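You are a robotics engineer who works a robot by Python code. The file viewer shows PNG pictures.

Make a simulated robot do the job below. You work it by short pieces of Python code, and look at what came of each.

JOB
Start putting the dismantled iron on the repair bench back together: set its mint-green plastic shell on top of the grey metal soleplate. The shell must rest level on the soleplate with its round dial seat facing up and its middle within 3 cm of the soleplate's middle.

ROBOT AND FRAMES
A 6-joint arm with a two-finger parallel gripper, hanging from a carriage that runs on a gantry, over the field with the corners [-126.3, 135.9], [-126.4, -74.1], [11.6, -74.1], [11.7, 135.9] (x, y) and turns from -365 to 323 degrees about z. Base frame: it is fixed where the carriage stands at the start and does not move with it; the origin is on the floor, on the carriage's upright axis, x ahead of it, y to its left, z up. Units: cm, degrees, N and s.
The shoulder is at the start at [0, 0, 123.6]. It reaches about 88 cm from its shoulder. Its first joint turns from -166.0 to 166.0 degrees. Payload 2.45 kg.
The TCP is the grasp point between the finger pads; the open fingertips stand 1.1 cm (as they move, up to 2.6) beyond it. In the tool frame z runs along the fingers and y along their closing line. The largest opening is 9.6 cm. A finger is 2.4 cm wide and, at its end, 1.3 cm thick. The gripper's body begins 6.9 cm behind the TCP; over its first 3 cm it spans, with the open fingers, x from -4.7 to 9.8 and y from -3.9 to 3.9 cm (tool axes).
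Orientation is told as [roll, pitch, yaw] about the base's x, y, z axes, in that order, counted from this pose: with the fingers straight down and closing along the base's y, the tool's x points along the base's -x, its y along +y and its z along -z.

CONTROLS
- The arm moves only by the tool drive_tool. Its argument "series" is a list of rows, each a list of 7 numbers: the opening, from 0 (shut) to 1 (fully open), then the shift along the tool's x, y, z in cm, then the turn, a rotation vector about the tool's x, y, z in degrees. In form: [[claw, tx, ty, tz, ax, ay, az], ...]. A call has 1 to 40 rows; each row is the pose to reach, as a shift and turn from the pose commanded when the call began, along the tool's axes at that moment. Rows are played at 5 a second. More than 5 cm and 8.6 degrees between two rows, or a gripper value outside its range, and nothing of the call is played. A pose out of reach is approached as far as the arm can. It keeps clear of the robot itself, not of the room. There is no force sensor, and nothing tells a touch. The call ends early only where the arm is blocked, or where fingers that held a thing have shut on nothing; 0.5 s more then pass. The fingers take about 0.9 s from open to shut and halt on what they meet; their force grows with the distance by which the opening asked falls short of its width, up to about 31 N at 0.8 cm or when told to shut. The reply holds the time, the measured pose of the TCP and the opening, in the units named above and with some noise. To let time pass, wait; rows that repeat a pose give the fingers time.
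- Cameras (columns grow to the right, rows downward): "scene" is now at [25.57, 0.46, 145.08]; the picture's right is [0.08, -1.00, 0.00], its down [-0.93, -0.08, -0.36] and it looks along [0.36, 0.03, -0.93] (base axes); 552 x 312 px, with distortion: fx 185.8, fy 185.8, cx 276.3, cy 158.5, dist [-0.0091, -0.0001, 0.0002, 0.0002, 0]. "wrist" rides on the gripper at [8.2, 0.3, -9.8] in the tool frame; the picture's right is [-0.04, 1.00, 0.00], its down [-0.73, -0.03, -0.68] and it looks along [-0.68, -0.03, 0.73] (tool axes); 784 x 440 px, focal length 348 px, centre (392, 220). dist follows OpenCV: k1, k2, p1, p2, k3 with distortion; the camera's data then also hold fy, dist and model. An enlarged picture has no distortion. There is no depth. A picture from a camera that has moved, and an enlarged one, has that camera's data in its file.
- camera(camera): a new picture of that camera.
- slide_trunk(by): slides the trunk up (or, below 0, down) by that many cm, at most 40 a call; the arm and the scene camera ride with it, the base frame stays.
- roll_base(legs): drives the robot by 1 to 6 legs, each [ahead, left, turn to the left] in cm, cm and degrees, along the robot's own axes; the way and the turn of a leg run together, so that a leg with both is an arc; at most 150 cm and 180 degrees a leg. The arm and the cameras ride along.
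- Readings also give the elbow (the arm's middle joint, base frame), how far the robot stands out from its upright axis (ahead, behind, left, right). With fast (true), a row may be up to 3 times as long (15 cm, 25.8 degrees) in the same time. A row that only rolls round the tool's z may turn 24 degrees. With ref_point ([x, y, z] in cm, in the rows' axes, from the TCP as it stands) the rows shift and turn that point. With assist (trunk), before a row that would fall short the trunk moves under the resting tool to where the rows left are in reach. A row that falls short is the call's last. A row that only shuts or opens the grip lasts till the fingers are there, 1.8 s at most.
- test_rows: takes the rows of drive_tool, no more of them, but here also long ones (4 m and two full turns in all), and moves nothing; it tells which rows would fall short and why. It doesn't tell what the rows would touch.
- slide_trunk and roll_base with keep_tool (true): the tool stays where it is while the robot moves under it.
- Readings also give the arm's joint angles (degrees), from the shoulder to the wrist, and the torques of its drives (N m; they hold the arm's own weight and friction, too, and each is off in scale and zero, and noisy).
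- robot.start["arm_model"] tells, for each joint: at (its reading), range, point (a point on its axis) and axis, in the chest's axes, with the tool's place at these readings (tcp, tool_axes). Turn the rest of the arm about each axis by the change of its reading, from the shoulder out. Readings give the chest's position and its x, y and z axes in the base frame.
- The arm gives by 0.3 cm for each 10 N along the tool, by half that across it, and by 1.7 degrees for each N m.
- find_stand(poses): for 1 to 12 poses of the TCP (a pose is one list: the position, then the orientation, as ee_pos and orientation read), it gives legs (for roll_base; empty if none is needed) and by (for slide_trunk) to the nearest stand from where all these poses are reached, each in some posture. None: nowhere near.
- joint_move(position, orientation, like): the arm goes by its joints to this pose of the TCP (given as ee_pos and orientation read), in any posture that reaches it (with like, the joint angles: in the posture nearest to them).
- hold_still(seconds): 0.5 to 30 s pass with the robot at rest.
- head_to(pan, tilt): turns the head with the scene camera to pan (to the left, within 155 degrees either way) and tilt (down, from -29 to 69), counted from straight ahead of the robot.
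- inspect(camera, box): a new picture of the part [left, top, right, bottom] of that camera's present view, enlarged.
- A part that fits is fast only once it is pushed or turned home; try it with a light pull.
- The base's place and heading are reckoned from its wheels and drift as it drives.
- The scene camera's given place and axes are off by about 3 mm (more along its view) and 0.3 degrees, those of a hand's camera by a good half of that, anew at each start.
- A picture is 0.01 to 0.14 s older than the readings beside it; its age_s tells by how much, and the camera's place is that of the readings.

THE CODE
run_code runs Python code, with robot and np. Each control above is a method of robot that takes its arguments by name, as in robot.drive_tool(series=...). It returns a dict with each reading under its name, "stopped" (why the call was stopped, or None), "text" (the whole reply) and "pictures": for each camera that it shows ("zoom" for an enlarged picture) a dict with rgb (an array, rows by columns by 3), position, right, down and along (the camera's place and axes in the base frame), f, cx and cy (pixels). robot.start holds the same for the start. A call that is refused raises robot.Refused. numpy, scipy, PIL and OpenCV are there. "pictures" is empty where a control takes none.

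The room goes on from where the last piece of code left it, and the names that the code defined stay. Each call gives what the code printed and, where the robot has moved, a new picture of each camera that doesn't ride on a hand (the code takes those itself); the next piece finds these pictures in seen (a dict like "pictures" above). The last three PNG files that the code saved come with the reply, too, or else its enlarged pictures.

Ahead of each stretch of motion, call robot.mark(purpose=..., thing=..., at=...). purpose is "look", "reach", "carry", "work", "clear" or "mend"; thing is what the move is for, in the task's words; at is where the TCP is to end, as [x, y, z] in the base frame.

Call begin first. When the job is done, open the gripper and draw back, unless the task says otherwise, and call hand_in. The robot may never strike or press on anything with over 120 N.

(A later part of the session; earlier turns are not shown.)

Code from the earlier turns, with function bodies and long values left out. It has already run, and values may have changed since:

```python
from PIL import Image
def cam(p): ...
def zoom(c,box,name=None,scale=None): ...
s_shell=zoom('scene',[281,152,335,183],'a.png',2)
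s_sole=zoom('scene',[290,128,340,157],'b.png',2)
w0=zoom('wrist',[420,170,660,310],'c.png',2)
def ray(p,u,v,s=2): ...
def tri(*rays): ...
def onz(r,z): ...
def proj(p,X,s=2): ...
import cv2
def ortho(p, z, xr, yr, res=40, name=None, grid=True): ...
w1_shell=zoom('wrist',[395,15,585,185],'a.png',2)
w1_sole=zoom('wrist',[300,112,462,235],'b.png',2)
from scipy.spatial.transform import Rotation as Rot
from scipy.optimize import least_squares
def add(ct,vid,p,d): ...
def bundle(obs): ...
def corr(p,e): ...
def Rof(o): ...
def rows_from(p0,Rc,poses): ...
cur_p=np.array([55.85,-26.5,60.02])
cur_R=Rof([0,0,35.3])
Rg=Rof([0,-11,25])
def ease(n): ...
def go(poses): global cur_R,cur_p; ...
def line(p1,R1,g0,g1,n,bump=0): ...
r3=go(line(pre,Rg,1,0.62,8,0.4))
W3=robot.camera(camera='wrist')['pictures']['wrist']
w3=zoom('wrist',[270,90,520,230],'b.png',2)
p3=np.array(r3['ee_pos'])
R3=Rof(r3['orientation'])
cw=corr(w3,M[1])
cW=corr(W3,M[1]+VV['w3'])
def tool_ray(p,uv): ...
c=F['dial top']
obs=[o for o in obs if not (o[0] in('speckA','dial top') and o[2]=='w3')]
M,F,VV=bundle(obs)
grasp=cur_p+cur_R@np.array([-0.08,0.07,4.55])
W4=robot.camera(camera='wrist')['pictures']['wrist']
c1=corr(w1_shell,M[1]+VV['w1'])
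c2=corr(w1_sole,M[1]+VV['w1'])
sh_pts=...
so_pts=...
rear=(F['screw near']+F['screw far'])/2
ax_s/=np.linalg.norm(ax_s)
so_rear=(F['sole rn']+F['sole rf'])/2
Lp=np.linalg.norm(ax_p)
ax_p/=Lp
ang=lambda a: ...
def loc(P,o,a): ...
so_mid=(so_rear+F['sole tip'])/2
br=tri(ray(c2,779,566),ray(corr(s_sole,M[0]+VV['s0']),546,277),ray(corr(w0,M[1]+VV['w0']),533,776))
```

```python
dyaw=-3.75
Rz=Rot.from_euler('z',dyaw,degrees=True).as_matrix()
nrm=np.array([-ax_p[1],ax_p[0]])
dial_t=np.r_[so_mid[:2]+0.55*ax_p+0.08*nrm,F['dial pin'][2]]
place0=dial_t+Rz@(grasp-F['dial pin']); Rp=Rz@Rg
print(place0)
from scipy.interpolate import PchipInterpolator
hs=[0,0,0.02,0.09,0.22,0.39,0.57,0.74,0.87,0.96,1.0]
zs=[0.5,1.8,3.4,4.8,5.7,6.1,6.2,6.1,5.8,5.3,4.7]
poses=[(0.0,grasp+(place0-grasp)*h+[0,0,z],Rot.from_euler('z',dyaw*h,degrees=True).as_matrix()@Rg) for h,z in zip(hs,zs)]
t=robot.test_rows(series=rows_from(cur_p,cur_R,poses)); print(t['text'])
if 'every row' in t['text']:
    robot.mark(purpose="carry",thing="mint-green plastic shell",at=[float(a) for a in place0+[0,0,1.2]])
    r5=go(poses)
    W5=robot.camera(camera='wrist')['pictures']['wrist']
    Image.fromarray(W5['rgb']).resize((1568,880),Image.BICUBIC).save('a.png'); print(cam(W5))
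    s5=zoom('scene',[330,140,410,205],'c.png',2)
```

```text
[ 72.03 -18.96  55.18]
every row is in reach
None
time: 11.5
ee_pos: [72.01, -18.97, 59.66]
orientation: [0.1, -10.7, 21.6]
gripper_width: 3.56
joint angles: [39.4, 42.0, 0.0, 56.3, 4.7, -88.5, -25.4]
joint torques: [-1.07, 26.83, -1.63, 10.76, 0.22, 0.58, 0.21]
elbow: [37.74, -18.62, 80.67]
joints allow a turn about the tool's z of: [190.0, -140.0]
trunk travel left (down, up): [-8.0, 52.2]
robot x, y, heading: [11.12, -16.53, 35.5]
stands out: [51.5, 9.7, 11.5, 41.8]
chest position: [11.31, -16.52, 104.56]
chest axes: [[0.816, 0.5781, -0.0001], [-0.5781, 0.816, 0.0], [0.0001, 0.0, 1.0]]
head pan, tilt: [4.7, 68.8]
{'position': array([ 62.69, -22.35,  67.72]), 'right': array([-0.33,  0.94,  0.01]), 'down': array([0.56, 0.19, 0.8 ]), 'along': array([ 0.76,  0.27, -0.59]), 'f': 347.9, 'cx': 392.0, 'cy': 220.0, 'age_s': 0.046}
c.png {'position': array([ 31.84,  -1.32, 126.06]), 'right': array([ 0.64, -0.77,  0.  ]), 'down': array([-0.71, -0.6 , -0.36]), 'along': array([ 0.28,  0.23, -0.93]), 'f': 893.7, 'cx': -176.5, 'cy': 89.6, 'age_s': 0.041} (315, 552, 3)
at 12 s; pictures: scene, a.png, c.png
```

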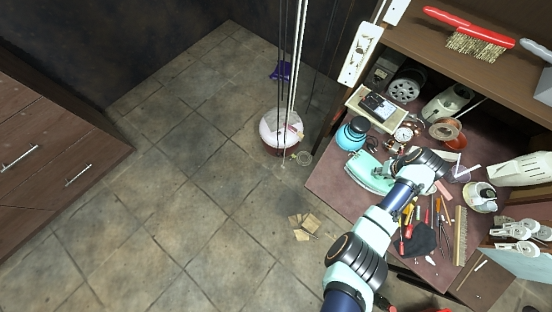

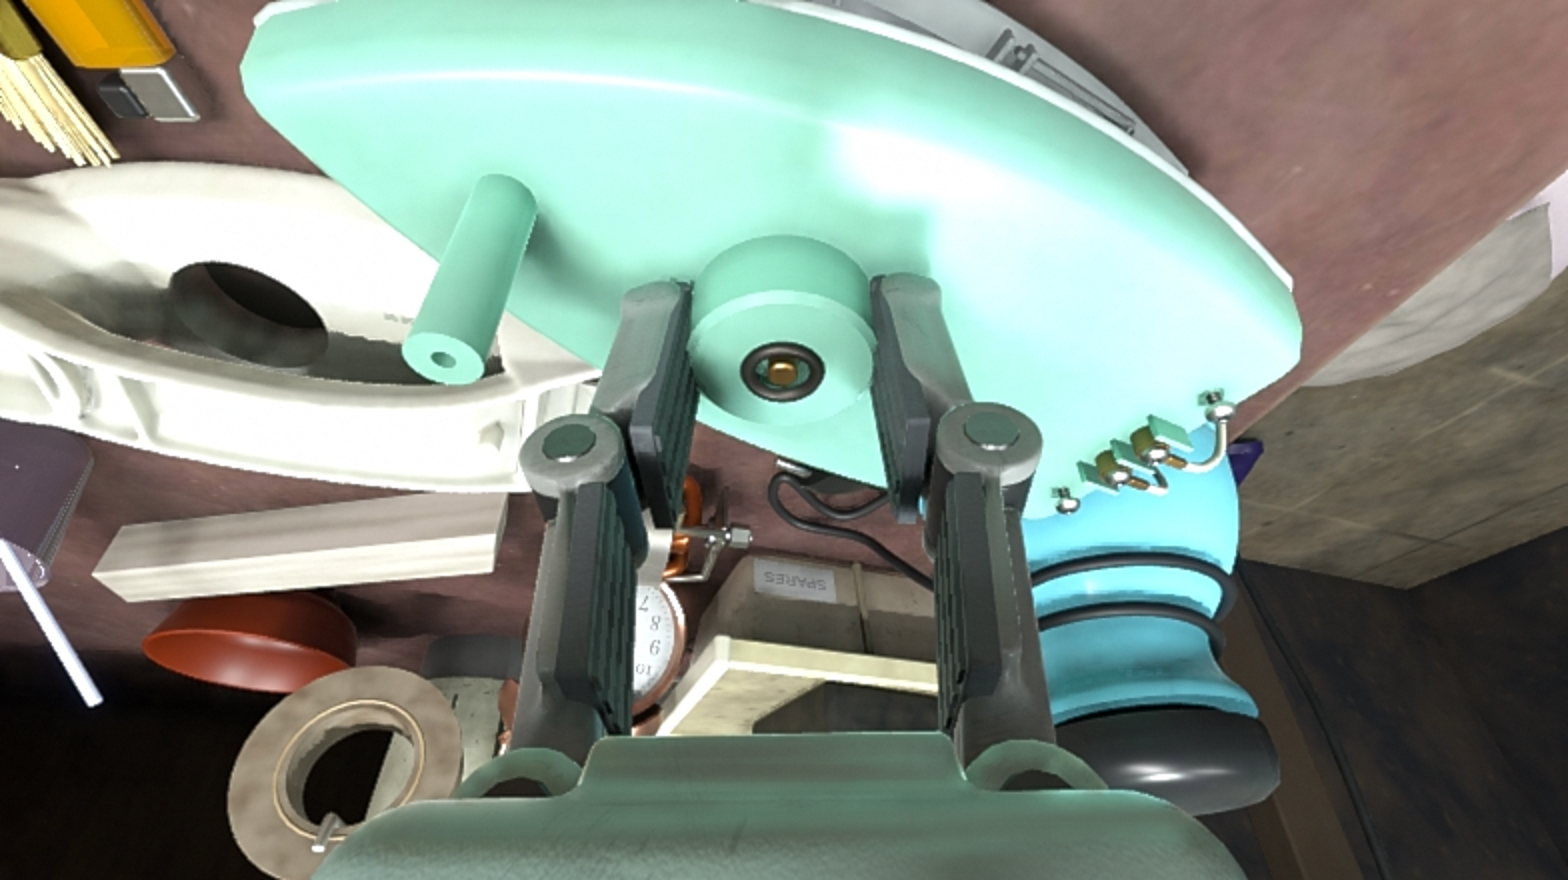

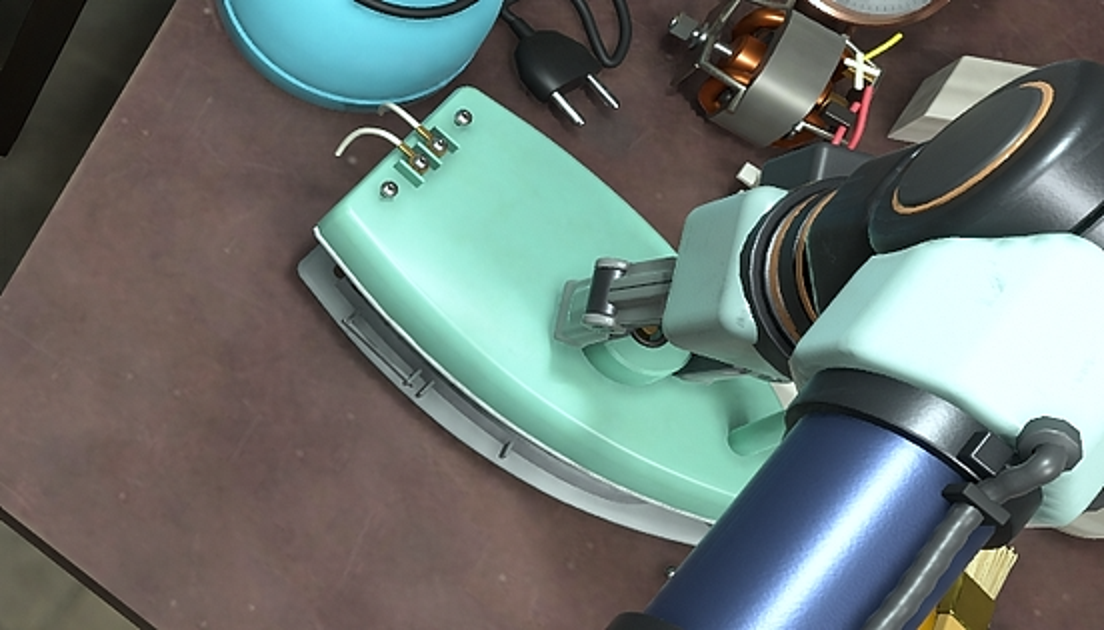

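```python
cs=corr(s5,M[0])
for k,uv in [('screw near',(389,190)),('screw far',(463,118))]:
    print(k,loc(onz(ray(cs,*uv),F[k][2]+4.62),so_mid,ax_p))
ref=cv2.cvtColor(W5['rgb'],cv2.COLOR_RGB2GRAY)
def track(img):
    g=cv2.cvtColor(img,cv2.COLOR_RGB2GRAY); out=[]
    for (u,v,h) in [(221,179,12),(391,185,18),(577,222,10)]:
        T=ref[v-h:v+h+1,u-h:u+h+1]; S=g[v-h-15:v+h+16,u-h-15:u+h+16]
        m=cv2.matchTemplate(S,T,cv2.TM_CCOEFF_NORMED); m=cv2.resize(m,None,fx=5,fy=5,interpolation=cv2.INTER_CUBIC)
        j,i=np.unravel_index(m.argmax(),m.shape); out.append([(i-2)/5-15,(j-2)/5-15])
    return np.array(out)
def quiet(poses):
    global cur_p,cur_R
    r=robot.drive_tool(series=rows_from(cur_p,cur_R,poses))
    cur_p=np.array(poses[-1][1],float); cur_R=poses[-1][2]; return r
robot.mark(purpose="carry",thing="mint-green plastic shell",at=[float(a) for a in place0+[0,0,1.2]])
base_t=r5['joint torques'][1]
for h,n in [(3.0,3),(2.2,2),(1.55,2),(1.0,2),(0.5,2)]:
    r6=quiet(line(place0+[0,0,h],Rp,0,0,n))
    W6=robot.camera(camera='wrist')['pictures']['wrist']; d=track(W6['rgb'])
    print(h,r6['stopped'],np.array(r6['ee_pos'])-cur_p,r6['orientation'],r6['gripper_width'],r6['joint torques'],d.ravel())
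    if r6['stopped'] or np.abs(d).max()>1.5 or r6['joint torques'][1]<base_t-2.2: break
Image.fromarray(W6['rgb']).resize((1568,880),Image.BICUBIC).save('a.png')
s6=zoom('scene',[330,140,410,205],'c.png',2)
```

```text
screw near [[-10.01  -2.56]]
screw far [[-10.06   2.32]]
3.0 None [-0.07 -0.07 -0.14] [0.0, -11.0, 21.1] 3.56 [-0.62, 27.75, -1.5, 10.37, 0.13, 0.55, 0.11] [0.2 0.2 0.  0.  0.  0. ]
2.2 None [-0.11 -0.02  0.03] [0.0, -11.0, 21.1] 3.56 [-0.67, 26.69, -1.49, 10.8, 0.17, 0.52, 0.13] [-10.4  14.    0.    0.    0.    0. ]
c.png {'position': array([ 31.84,  -1.32, 126.06]), 'right': array([ 0.64, -0.77, -0.  ]), 'down': array([-0.71, -0.6 , -0.36]), 'along': array([ 0.28,  0.23, -0.93]), 'f': 893.7, 'cx': -176.5, 'cy': 89.6, 'age_s': 0.037} (315, 552, 3)
at 13 s; pictures: scene, a.png, c.png
```

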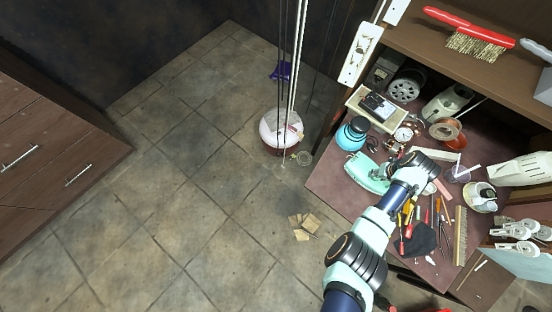

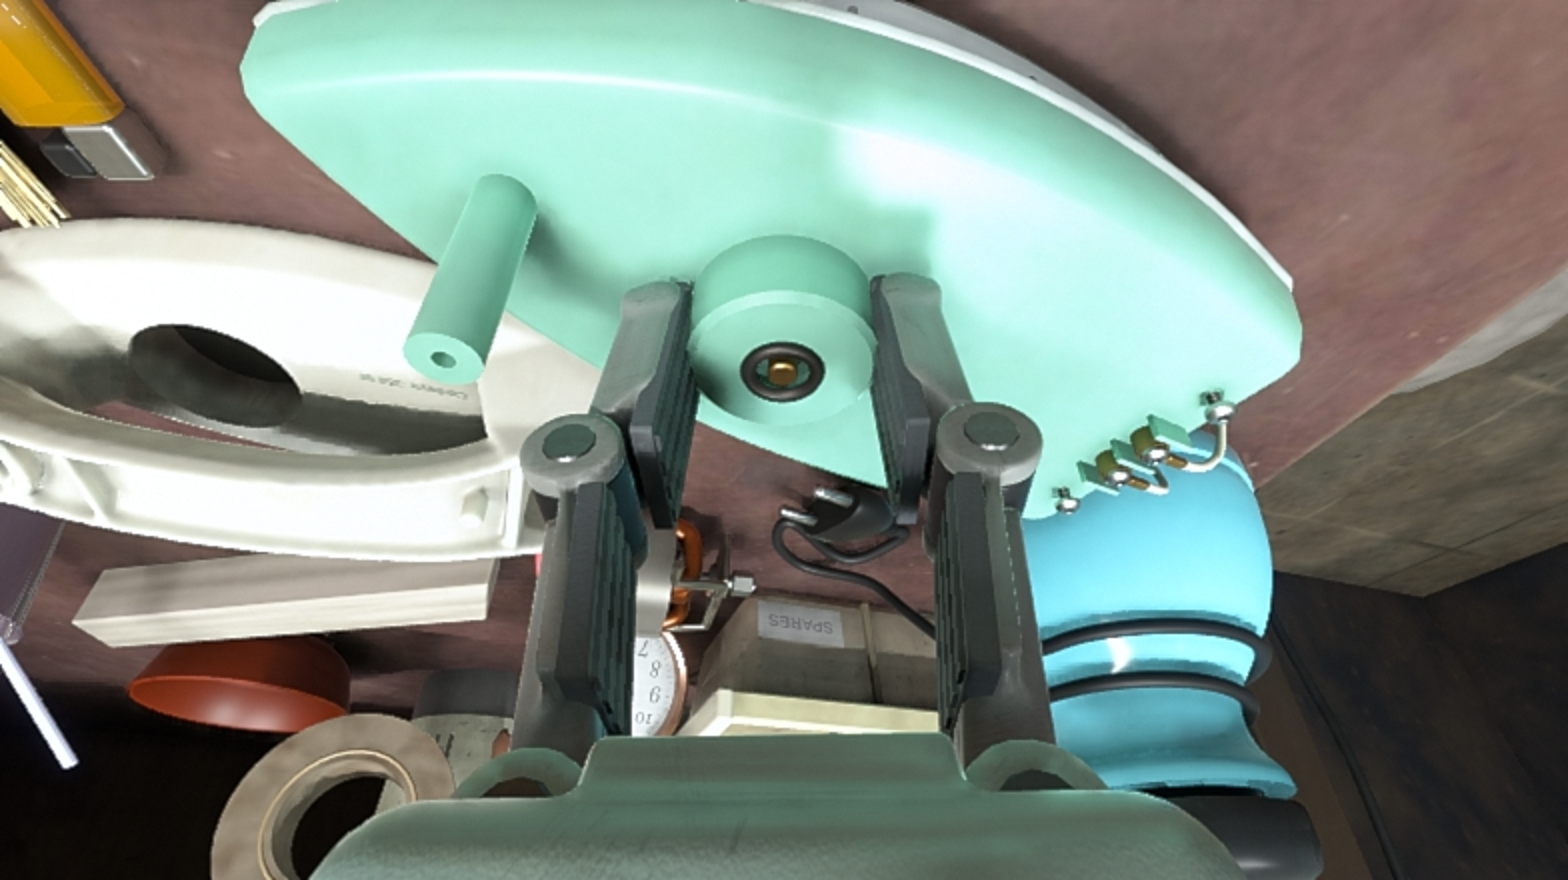

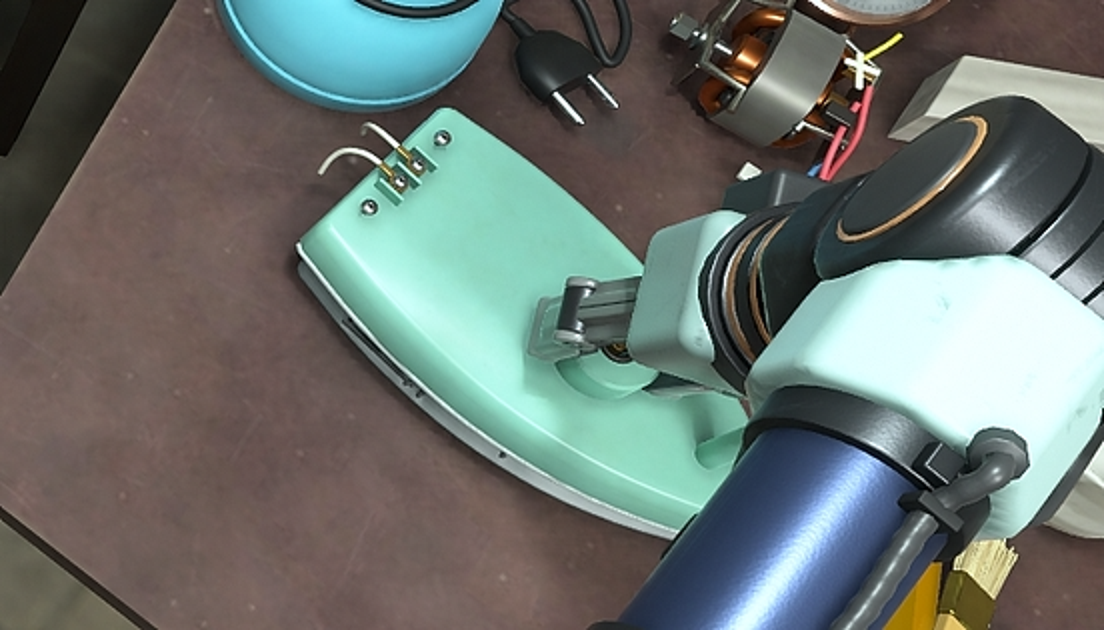

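```python
ref=cv2.cvtColor(W6['rgb'],cv2.COLOR_RGB2GRAY)
def track(img):
    g=cv2.cvtColor(img,cv2.COLOR_RGB2GRAY); out=[]
    for (u,v,h) in [(221,179,8),(391,185,18),(577,222,10)]:
        T=ref[v-h:v+h+1,u-h:u+h+1]; S=g[v-h-15:v+h+16,u-h-15:u+h+16]
        m=cv2.matchTemplate(S,T,cv2.TM_CCOEFF_NORMED); m=cv2.resize(m,None,fx=5,fy=5,interpolation=cv2.INTER_CUBIC)
        j,i=np.unravel_index(m.argmax(),m.shape); out.append([(i-2)/5-15,(j-2)/5-15])
    return np.array(out)
place0=place0+[0.1,0,0]
robot.mark(purpose="carry",thing="mint-green plastic shell",at=[float(a) for a in place0+[0,0,0.8]])
base_t=27.0
for h,n in [(1.45,2),(0.85,2),(0.3,2)]:
    r6=quiet(line(place0+[0,0,h],Rp,0,0,n))
    W6=robot.camera(camera='wrist')['pictures']['wrist']; d=track(W6['rgb'])
    print(h,r6['stopped'],np.array(r6['ee_pos'])-cur_p,r6['orientation'],r6['gripper_width'],r6['joint torques'],d.ravel())
    if r6['stopped'] or np.abs(d).max()>1.5 or r6['joint torques'][1]<base_t-2.2: break
Image.fromarray(W6['rgb']).resize((1568,880),Image.BICUBIC).save('a.png')
s6=zoom('scene',[330,140,410,205],'c.png',2)
```

```text
1.45 None [ 0.08 -0.05  0.01] [0.0, -11.0, 21.1] 3.56 [-0.79, 25.93, -1.73, 10.01, 0.14, 0.58, 0.18] [0. 0. 0. 0. 0. 0.]
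0.85 None [ 0.17 -0.1   0.58] [0.4, -11.1, 21.2] 3.56 [-0.05, 17.94, -1.89, 4.95, -0.3, 1.01, 0.23] [-1.2 -4.4 -0.2 -0.6  2.   2.6]
c.png {'position': array([ 31.85,  -1.33, 126.09]), 'right': array([ 0.64, -0.77,  0.  ]), 'down': array([-0.71, -0.6 , -0.36]), 'along': array([ 0.28,  0.23, -0.93]), 'f': 893.7, 'cx': -176.5, 'cy': 89.6, 'age_s': 0.033} (315, 552, 3)
at 15 s; pictures: scene, a.png, c.png
```

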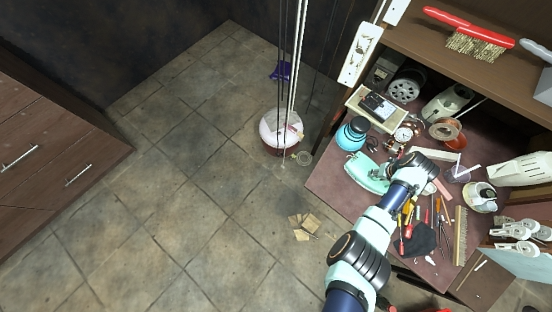

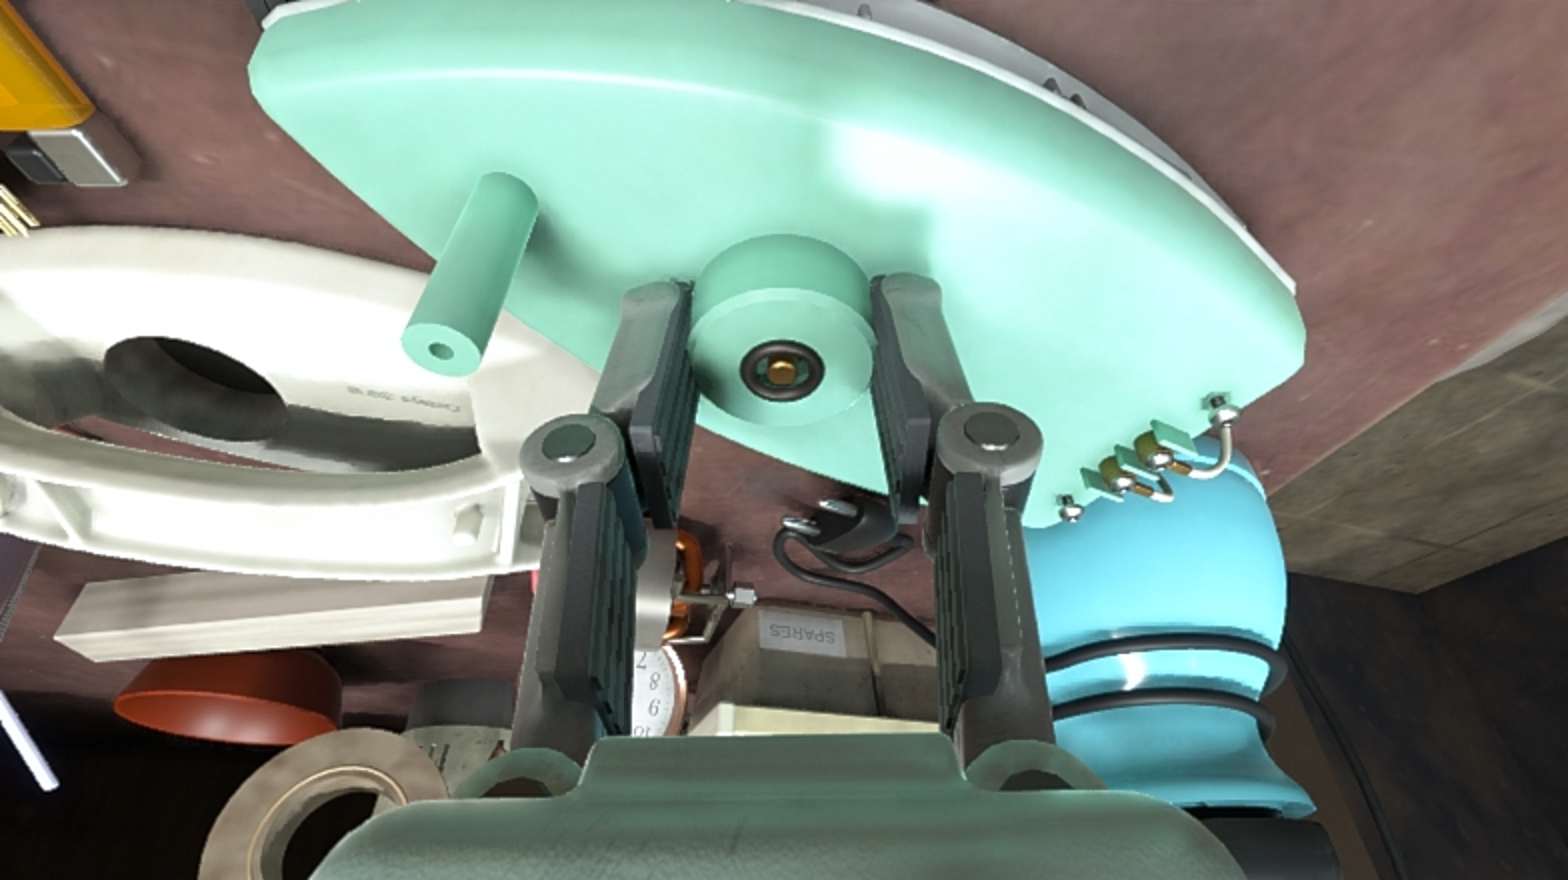

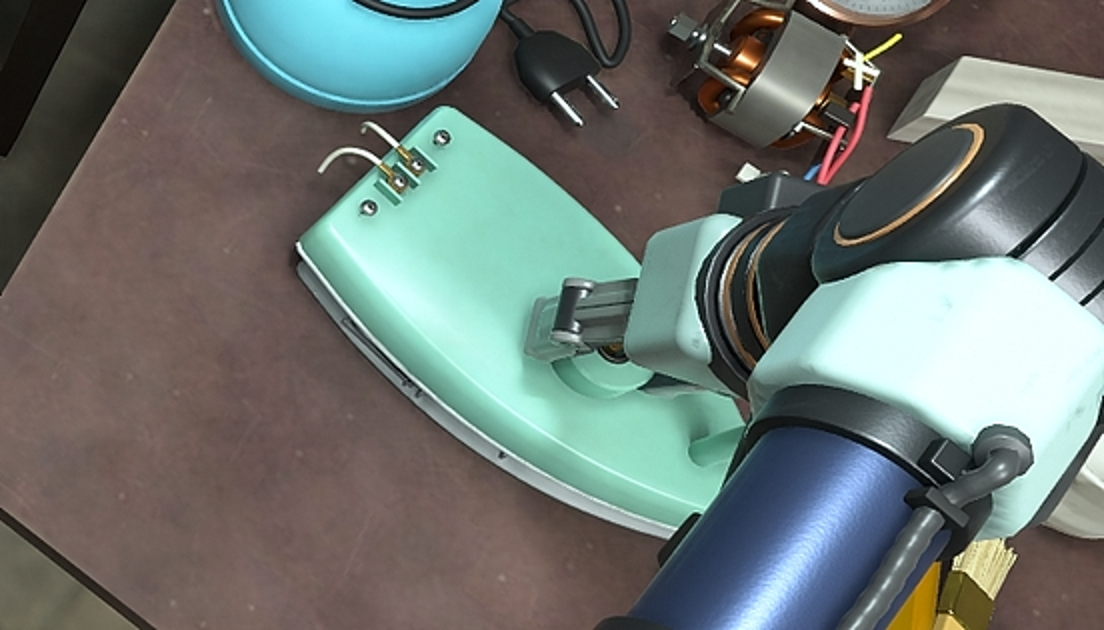

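```python
keys=['post top','dial pin','screw near','screw far','term near']
def shell_pose(views,x0=None):
    def res(x):
        R=Rot.from_rotvec(x[3:],degrees=True).as_matrix(); out=[]
        for p,d in views:
            for k,uv in d.items(): out+=list(proj(p,x[:3]+R@(F[k]-F['dial pin']))-uv)
        return np.array(out)
    s=least_squares(res,np.r_[dial_t+[0,0,1.4],0,0,-3.7] if x0 is None else x0)
    R=Rot.from_rotvec(s.x[3:],degrees=True).as_matrix(); n=R[:,2]
    print('dial',s.x[:3],'in sole',loc(s.x[:3],so_mid,ax_p),'rise',round(s.x[2]-F['dial pin'][2],2),'rot',s.x[3:],'tilt',round(np.degrees(np.arccos(n[2])),1),'lean to tip/far',np.degrees([n[:2]@ax_p,n[:2]@nrm]),'rms',np.sqrt(np.mean(s.fun**2)).round(2))
    return s.x
shell_pose([(corr(W4,M[1]),{'post top':(443,359),'dial pin':(782,374),'screw near':(1221,412),'screw far':(1067,506),'term near':(1155,455)})],np.r_[F['dial pin'],0,0,0])
shell_pose([(corr(W6,M[1]),{'post top':(441,350),'dial pin':(782,373),'screw near':(1225,416),'screw far':(1071,513),'term near':(1159,460)})])
shell_pose([(corr(W6,M[1]),{'post top':(441,350),'dial pin':(782,373),'screw near':(1225,416),'screw far':(1071,513),'term near':(1159,460)}),(corr(s6,M[0]),{'screw near':(369,208),'screw far':(442,138)})])
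zoom('wrist',[400,0,660,150],'a.png',2);zoom('wrist',[350,150,435,215],'b.png',1);zoom('scene',[338,160,385,198],'c.png',2);
```

```text
dial [ 57.01 -14.64  54.15] in sole [[ -1.34 -15.75]] rise -0.0 rot [ 0.01 -1.18  0.11] tilt 1.2 lean to tip/far [ 0.2  -1.17] rms 0.88
dial [ 72.49 -19.02  55.59] in sole [[0.59 0.23]] rise 1.43 rot [ 1.52 -2.54 -3.56] tilt 3.0 lean to tip/far [ 1.82 -2.33] rms 0.85
dial [ 72.51 -19.01  55.58] in sole [[0.58 0.25]] rise 1.42 rot [ 1.6  -2.55 -3.59] tilt 3.0 lean to tip/far [ 1.9  -2.33] rms 1.18
a.png {'position': array([ 62.91, -22.43,  64.59]), 'right': array([-0.33,  0.95,  0.01]), 'down': array([0.56, 0.18, 0.81]), 'along': array([ 0.76,  0.27, -0.59]), 'f': 1020.6, 'cx': -12.8, 'cy': 645.3, 'age_s': 0.038} (440, 784, 3)
b.png {'position': array([ 62.91, -22.43,  64.59]), 'right': array([-0.33,  0.95,  0.01]), 'down': array([0.56, 0.18, 0.81]), 'along': array([ 0.76,  0.27, -0.59]), 'f': 2355.2, 'cx': 388.6, 'cy': 473.8, 'age_s': 0.038} (440, 784, 3)
c.png {'position': array([ 31.85,  -1.33, 126.09]), 'right': array([ 0.64, -0.77,  0.  ]), 'down': array([-0.71, -0.6 , -0.36]), 'along': array([ 0.28,  0.23, -0.93]), 'f': 1532.7, 'cx': -428.3, 'cy': -12.5, 'age_s': 0.033} (315, 552, 3)
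at 15 s; pictures: a.png, b.png, c.png
```

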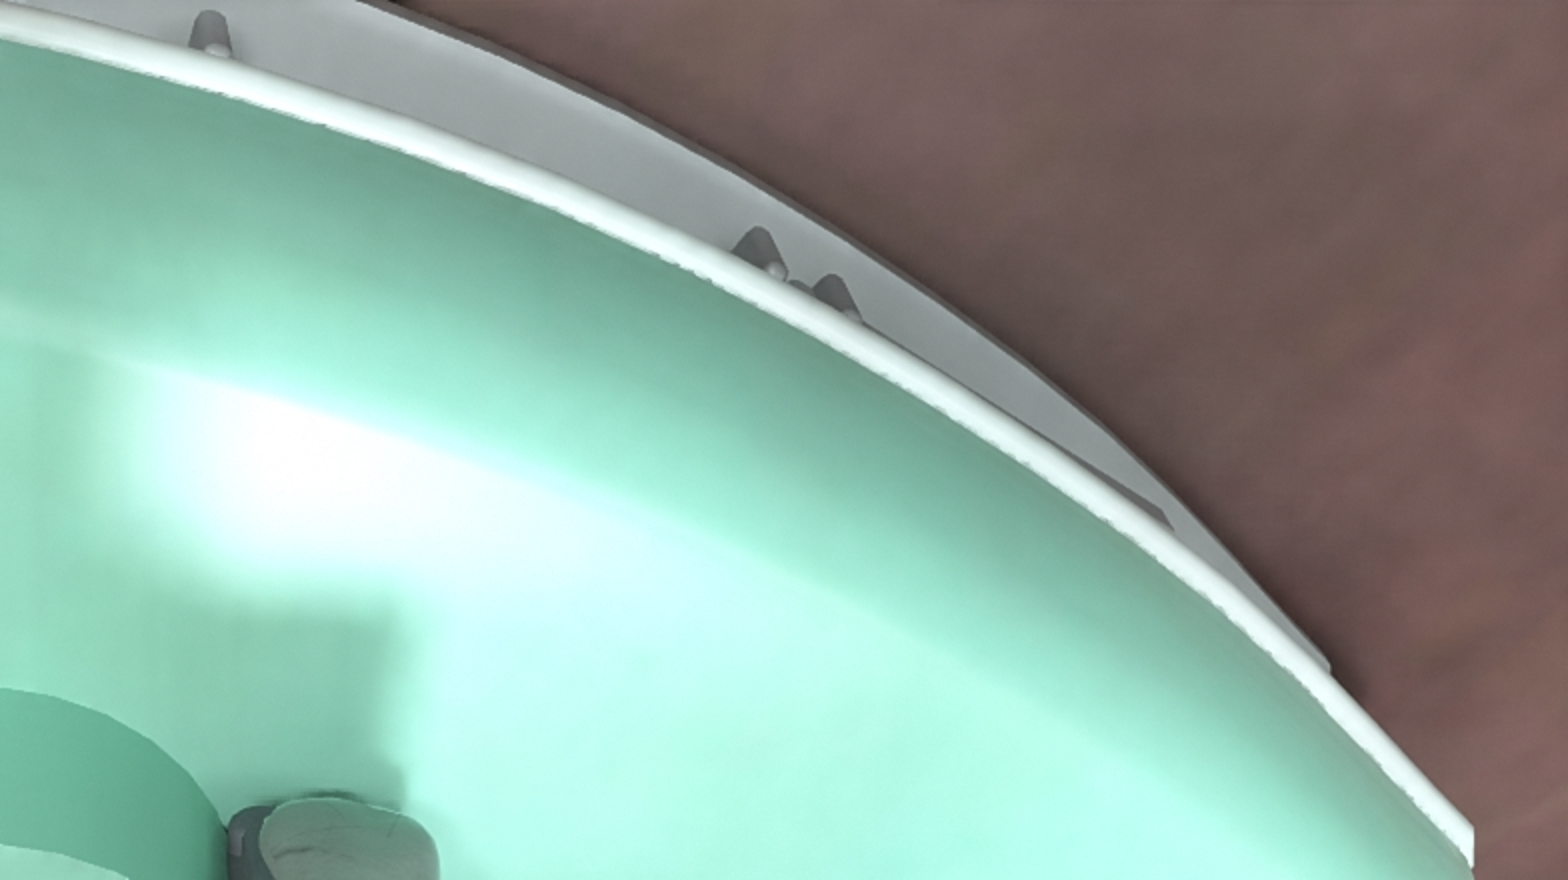

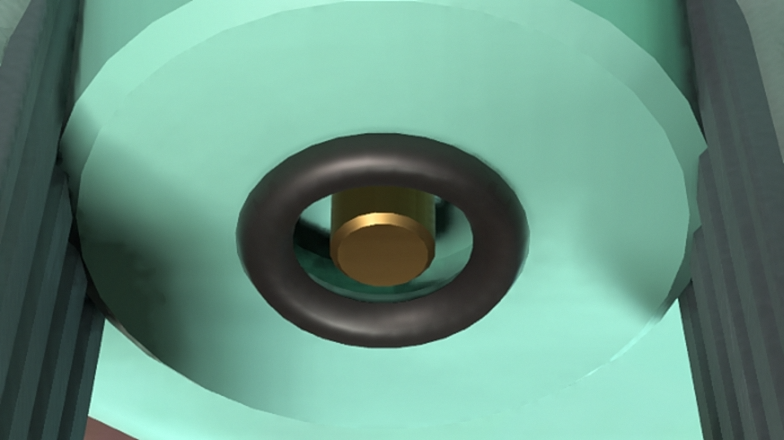

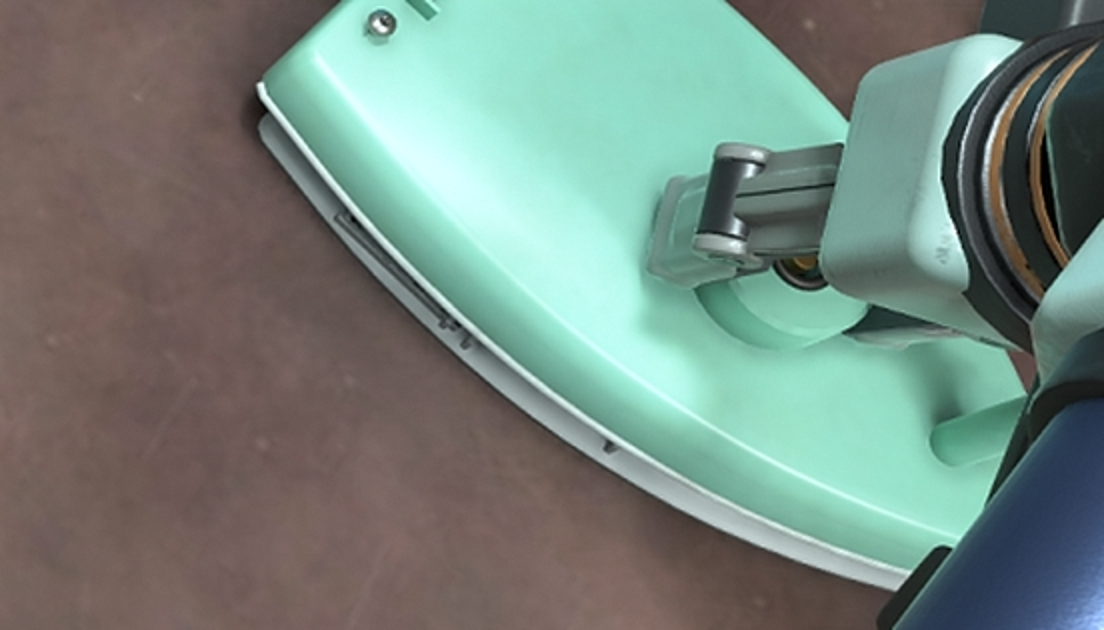

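```python
robot.mark(purpose="clear",thing="mint-green plastic shell",at=[float(a) for a in place0+[0,0,2.0]])
r7=go([(0.36,place0+[0,0,1.3],Rp),(0.44,place0+[0,0,1.45],Rp),(0.54,place0+[0,0,1.65],Rp),(0.6,place0+[0,0,2.0],Rp)])
W7=robot.camera(camera='wrist')['pictures']['wrist']
Image.fromarray(W7['rgb']).resize((1568,880),Image.BICUBIC).save('a.png')
s7=zoom('scene',[330,140,410,205],'c.png',2)
```

```text
None
time: 16.2
ee_pos: [72.26, -19.02, 57.14]
orientation: [0.0, -11.0, 21.5]
gripper_width: 5.81
joint angles: [39.4, 42.4, 0.0, 50.5, 4.7, -83.1, -25.6]
joint torques: [-0.3, 27.0, -1.56, 9.5, 0.16, 0.52, 0.08]
elbow: [37.7, -18.54, 80.89]
joints allow a turn about the tool's z of: [190.0, -140.0]
trunk travel left (down, up): [-8.0, 52.2]
robot x, y, heading: [11.12, -16.53, 35.5]
stands out: [51.6, 9.7, 11.5, 42.2]
chest position: [11.32, -16.52, 104.56]
chest axes: [[0.816, 0.5781, 0.0], [-0.5781, 0.816, 0.0], [0.0, 0.0, 1.0]]
head pan, tilt: [4.7, 68.8]
c.png {'position': array([ 31.85,  -1.32, 126.06]), 'right': array([ 0.64, -0.77,  0.  ]), 'down': array([-0.71, -0.6 , -0.36]), 'along': array([ 0.28,  0.23, -0.93]), 'f': 893.7, 'cx': -176.5, 'cy': 89.6, 'age_s': 0.03} (315, 552, 3)
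at 16 s; pictures: scene, a.png, c.png
```

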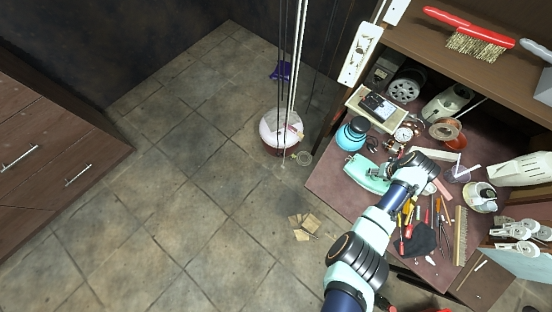

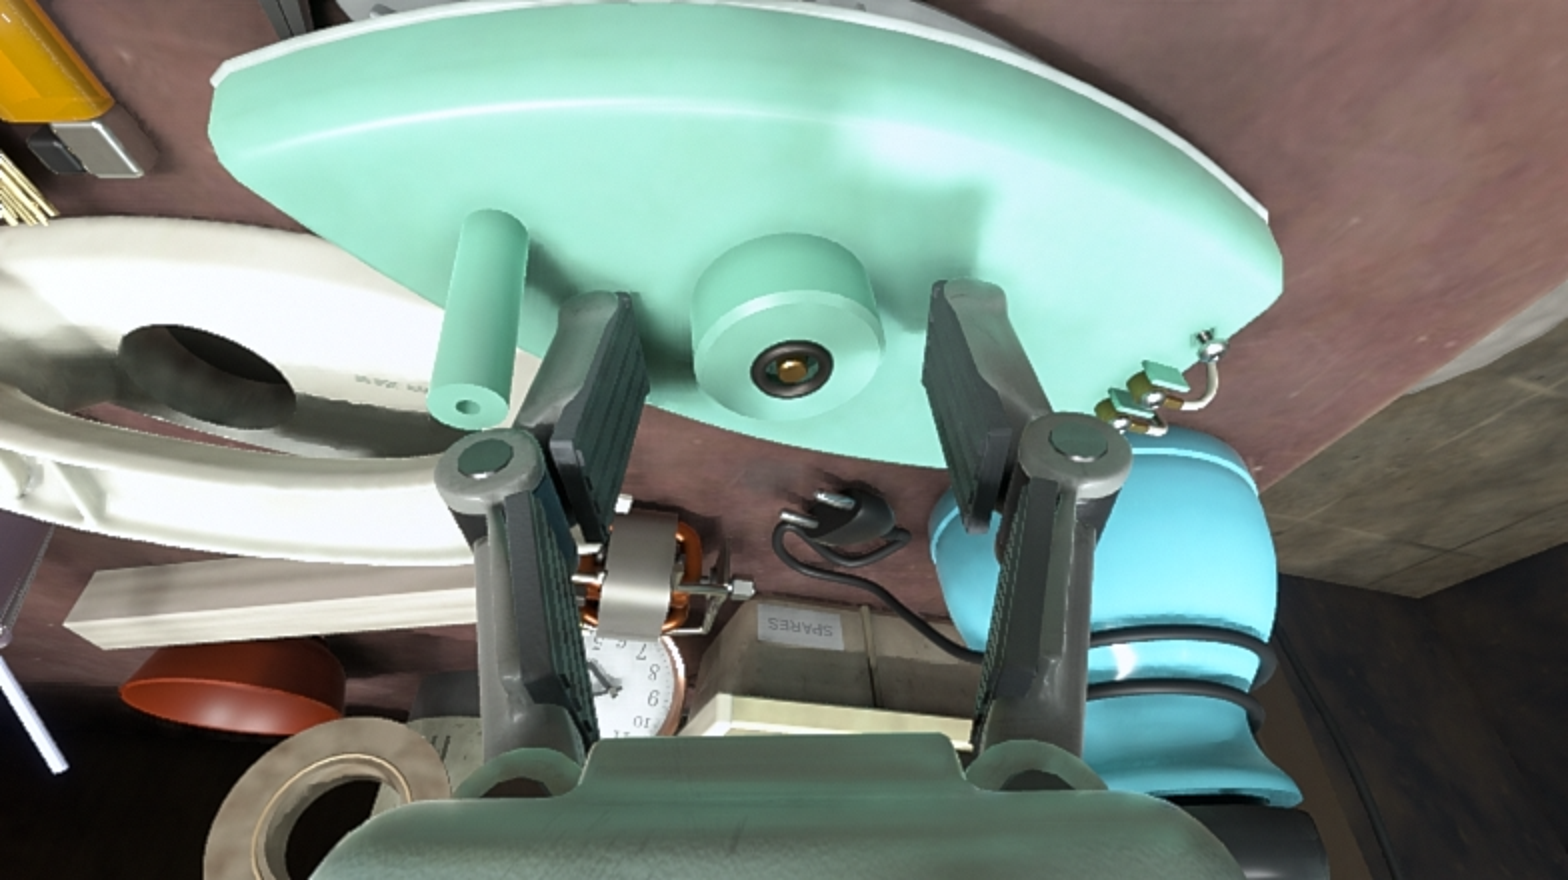

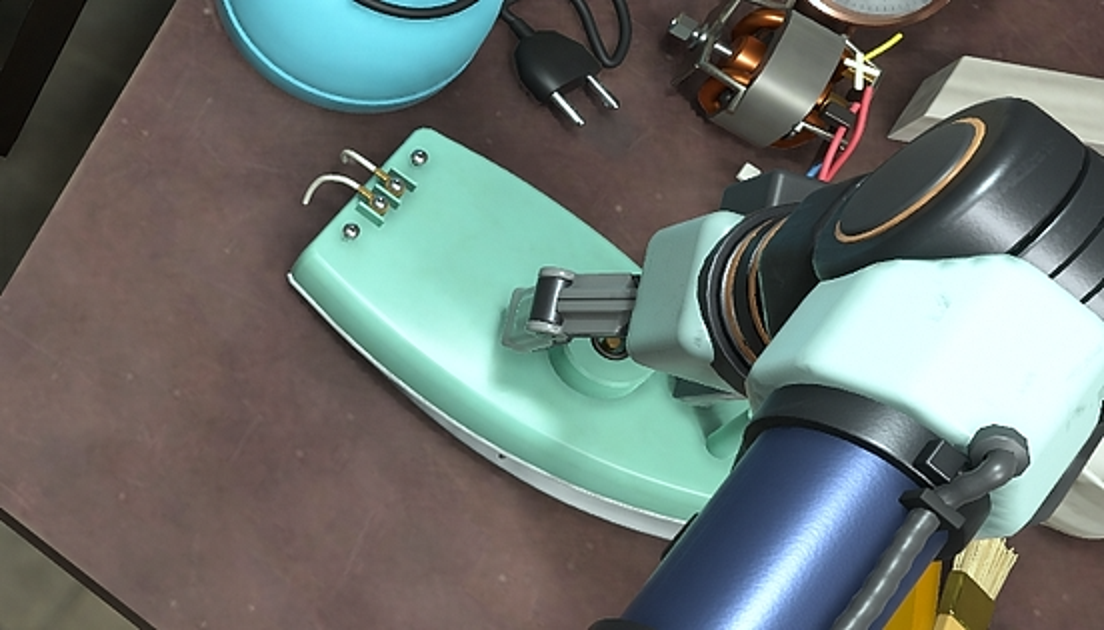

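```python
x7=shell_pose([(corr(W7,M[1]),{'post top':(467,406),'dial pin':(792,372),'screw near':(1214,350),'term near':(1151,398)}),(corr(s7,M[0]),{'screw near':(351,231),'screw far':(419,157),'term near':(381,204)})])
W7b=robot.camera(camera='wrist')['pictures']['wrist']
print(np.abs(cv2.GaussianBlur(W7b['rgb'],(5,5),0).astype(int)-cv2.GaussianBlur(W7['rgb'],(5,5),0)).max())
w7a=zoom('wrist',[260,100,530,230],'a.png',2);w7b=zoom('wrist',[90,0,340,110],'b.png',1);s7b=zoom('scene',[338,152,385,198],'c.png',2)
```

```text
dial [ 72.42 -18.74  55.97] in sole [[0.32 0.12]] rise 1.81 rot [-7.12 -0.15 -0.86] tilt 7.1 lean to tip/far [-7.   -1.19] rms 0.9
6
a.png {'position': array([ 62.82, -22.34,  65.14]), 'right': array([-0.33,  0.94,  0.01]), 'down': array([0.56, 0.19, 0.81]), 'along': array([ 0.76,  0.27, -0.59]), 'f': 1010.3, 'cx': 383.3, 'cy': 379.7, 'age_s': 0.035} (440, 784, 3)
b.png {'position': array([ 62.82, -22.34,  65.14]), 'right': array([-0.33,  0.94,  0.01]), 'down': array([0.56, 0.19, 0.81]), 'along': array([ 0.76,  0.27, -0.59]), 'f': 1091.1, 'cx': 947.1, 'cy': 689.9, 'age_s': 0.035} (440, 784, 3)
c.png {'position': array([ 31.85,  -1.32, 126.06]), 'right': array([ 0.64, -0.77,  0.  ]), 'down': array([-0.71, -0.6 , -0.36]), 'along': array([ 0.28,  0.23, -0.93]), 'f': 1266.1, 'cx': -305.9, 'cy': 44.3, 'age_s': 0.03} (315, 552, 3)
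at 16 s; pictures: a.png, b.png, c.png
```

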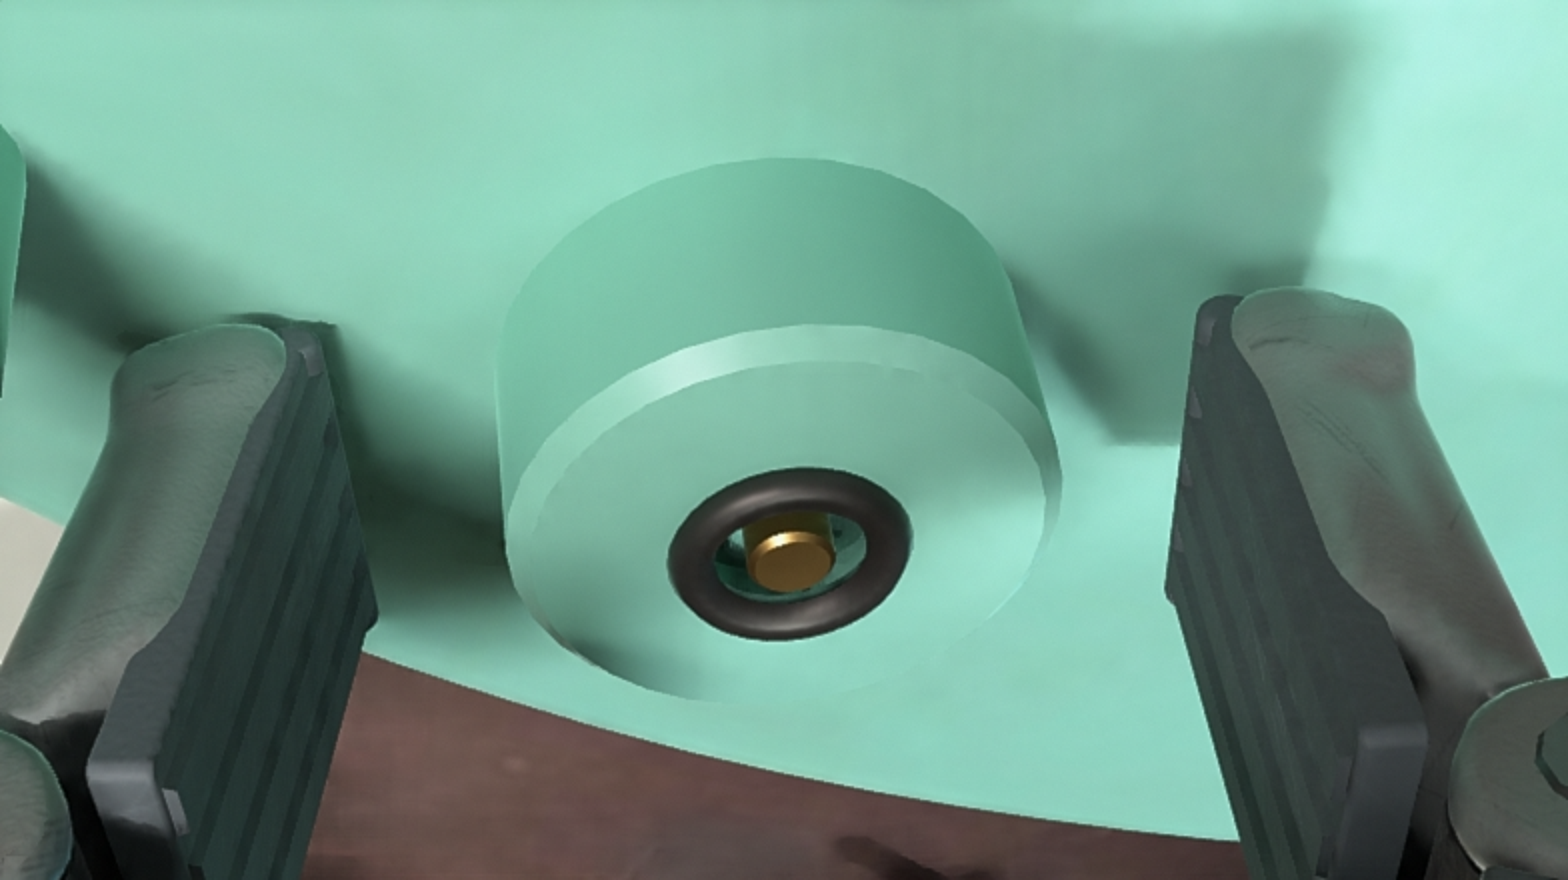

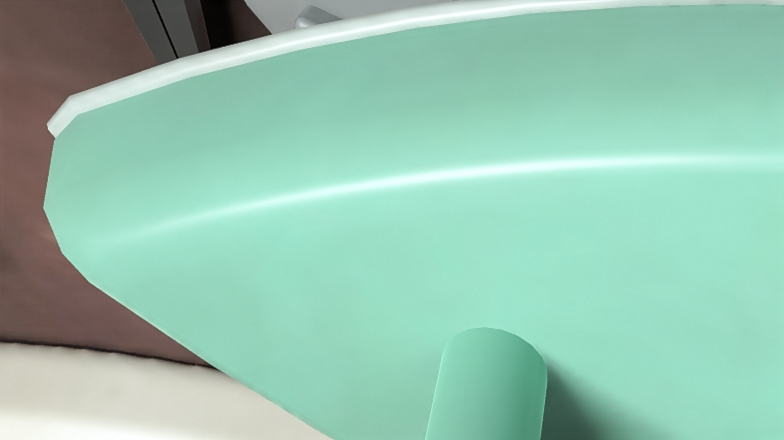

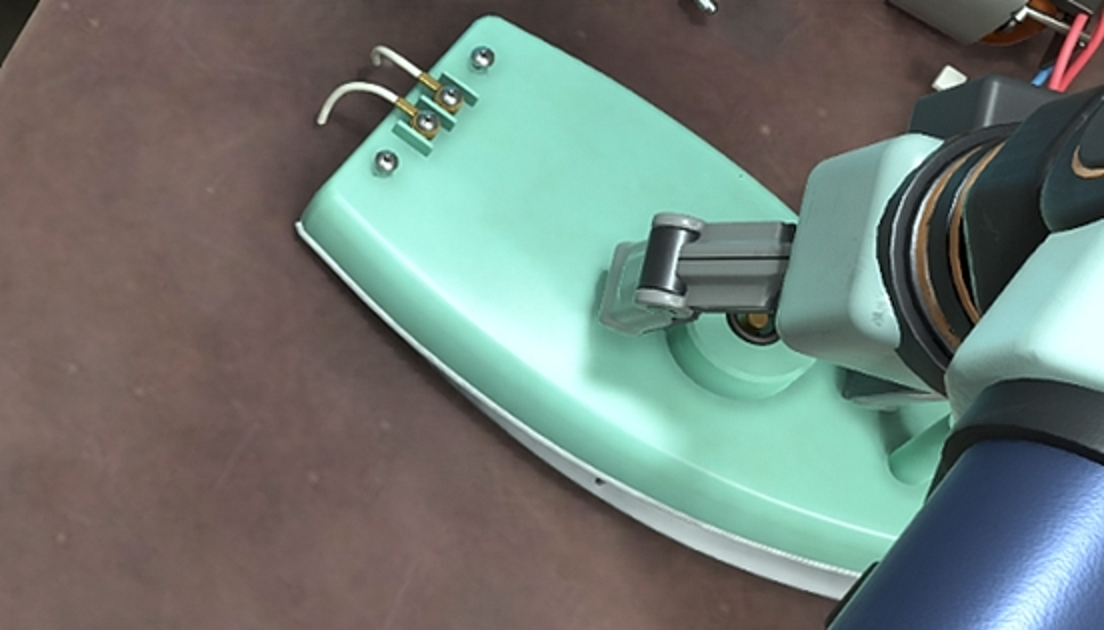

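```python
add('w','w4',W4,{'post top':(443,359),'dial pin':(782,374),'screw near':(1221,412),'screw far':(1067,506),'term near':(1155,455),'sole tip':(195,443),'boss front':(434,537),'near term':(773,587),'far term':(703,637),'sole rn':(821,548),'speck':(779,604),'wire end':(668,645)})
M,F,VV=bundle(obs)
for k in keys: print(k,F[k])
x4=shell_pose([(corr(W4,M[1]),{'post top':(443,359),'dial pin':(782,374),'screw near':(1221,412),'screw far':(1067,506),'term near':(1155,455)})],np.r_[F['dial pin'],0,0,0])
x6=shell_pose([(corr(W6,M[1]),{'post top':(441,350),'dial pin':(782,373),'screw near':(1225,416),'screw far':(1071,513),'term near':(1159,460)}),(corr(s6,M[0]),{'screw near':(369,208),'screw far':(442,138)})])
x7=shell_pose([(corr(W7,M[1]),{'post top':(467,406),'dial pin':(792,372),'screw near':(1214,350),'term near':(1151,398)}),(corr(s7,M[0]),{'screw near':(351,231),'screw far':(419,157),'term near':(381,204)})])
# soleplate detail
c2=corr(w1_sole,M[1]+VV['w1']); cs0=corr(s_sole,M[0]+VV['s0']); cw0=corr(w0,M[1]+VV['w0'])
br=tri(ray(c2,779,569),ray(cs0,546,277),ray(cw0,533,778))[0]; print('brass',br,loc(br,so_mid,ax_p))
im=ortho(c2,br[2],(br[0]-2,br[0]+2),(br[1]-2,br[1]+2),200,'a.png')
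for n,a,b in [('front rib tip',(318,123),(146,664)),('near rib',(852,238),(477,586)),('rib2',(1044,352),(633,586))]:
    X=tri(ray(c2,*a),ray(cw0,*b))[0]; print(n,loc(X,so_mid,ax_p),X[2])
print('near rib foot before',onz(ray(c2,853,229),50.43),'at touch',onz(ray(corr(W6,M[1]),865,5),50.43))
Image.fromarray(s_shell['rgb'][130:185,268:323]).resize((660,660),Image.BICUBIC).save('b.png')
```

```text
rms 0.5386539847245855
[[-0.01 -0.12 -0.04 -0.18  0.13  0.37]
 [ 0.05  0.03  0.06  0.11  0.07  0.01]]
['s0', 's1', 's2', 'w0', 'w1', 'w2', 'w3', 'w4'] [[ 0.06 -0.01  0.02 -0.   -0.01  0.01]
 [-0.    0.   -0.01 -0.    0.01  0.01]
 [-0.   -0.   -0.01 -0.    0.   -0.  ]
 [-0.14  0.01  0.02  0.02 -0.    0.02]
 [ 0.05 -0.   -0.03  0.01  0.02  0.01]
 [-0.05  0.01  0.03  0.   -0.01  0.  ]
 [ 0.   -0.03 -0.03 -0.01 -0.03  0.  ]
 [ 0.02  0.02  0.02 -0.    0.03 -0.02]]
post top [ 56.53 -20.18  56.16]
dial pin [ 57.   -14.59  54.14]
screw near [55.5  -3.92 52.88]
screw far [60.3  -4.35 52.85]
term near [57.3  -4.19 53.06]
dial [ 56.98 -14.62  54.14] in sole [[ -1.35 -15.78]] rise 0.0 rot [-0.05 -0.51  0.  ] tilt 0.5 lean to tip/far [ 0.03 -0.51] rms 0.43
dial [ 72.48 -18.99  55.56] in sole [[0.56 0.21]] rise 1.42 rot [ 1.56 -1.84 -3.65] tilt 2.4 lean to tip/far [ 1.78 -1.64] rms 0.75
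dial [ 72.4  -18.72  55.96] in sole [[0.31 0.09]] rise 1.82 rot [-7.17  0.07 -0.83] tilt 7.2 lean to tip/far [-7.08 -0.99] rms 0.83
brass [ 72.91 -17.18  53.42] [[-1.3   0.35]]
front rib tip [[ 9.29 -0.05]] 50.773616771728946
near rib [[ 1.24 -4.43]] 50.87386379789284
rib2 [[-2.79 -5.06]] 51.018922858730676
near rib foot before [ 67.85 -18.87  50.43] at touch [ 67.73 -18.91  50.43]
at 16 s; pictures: a.png, b.png
```

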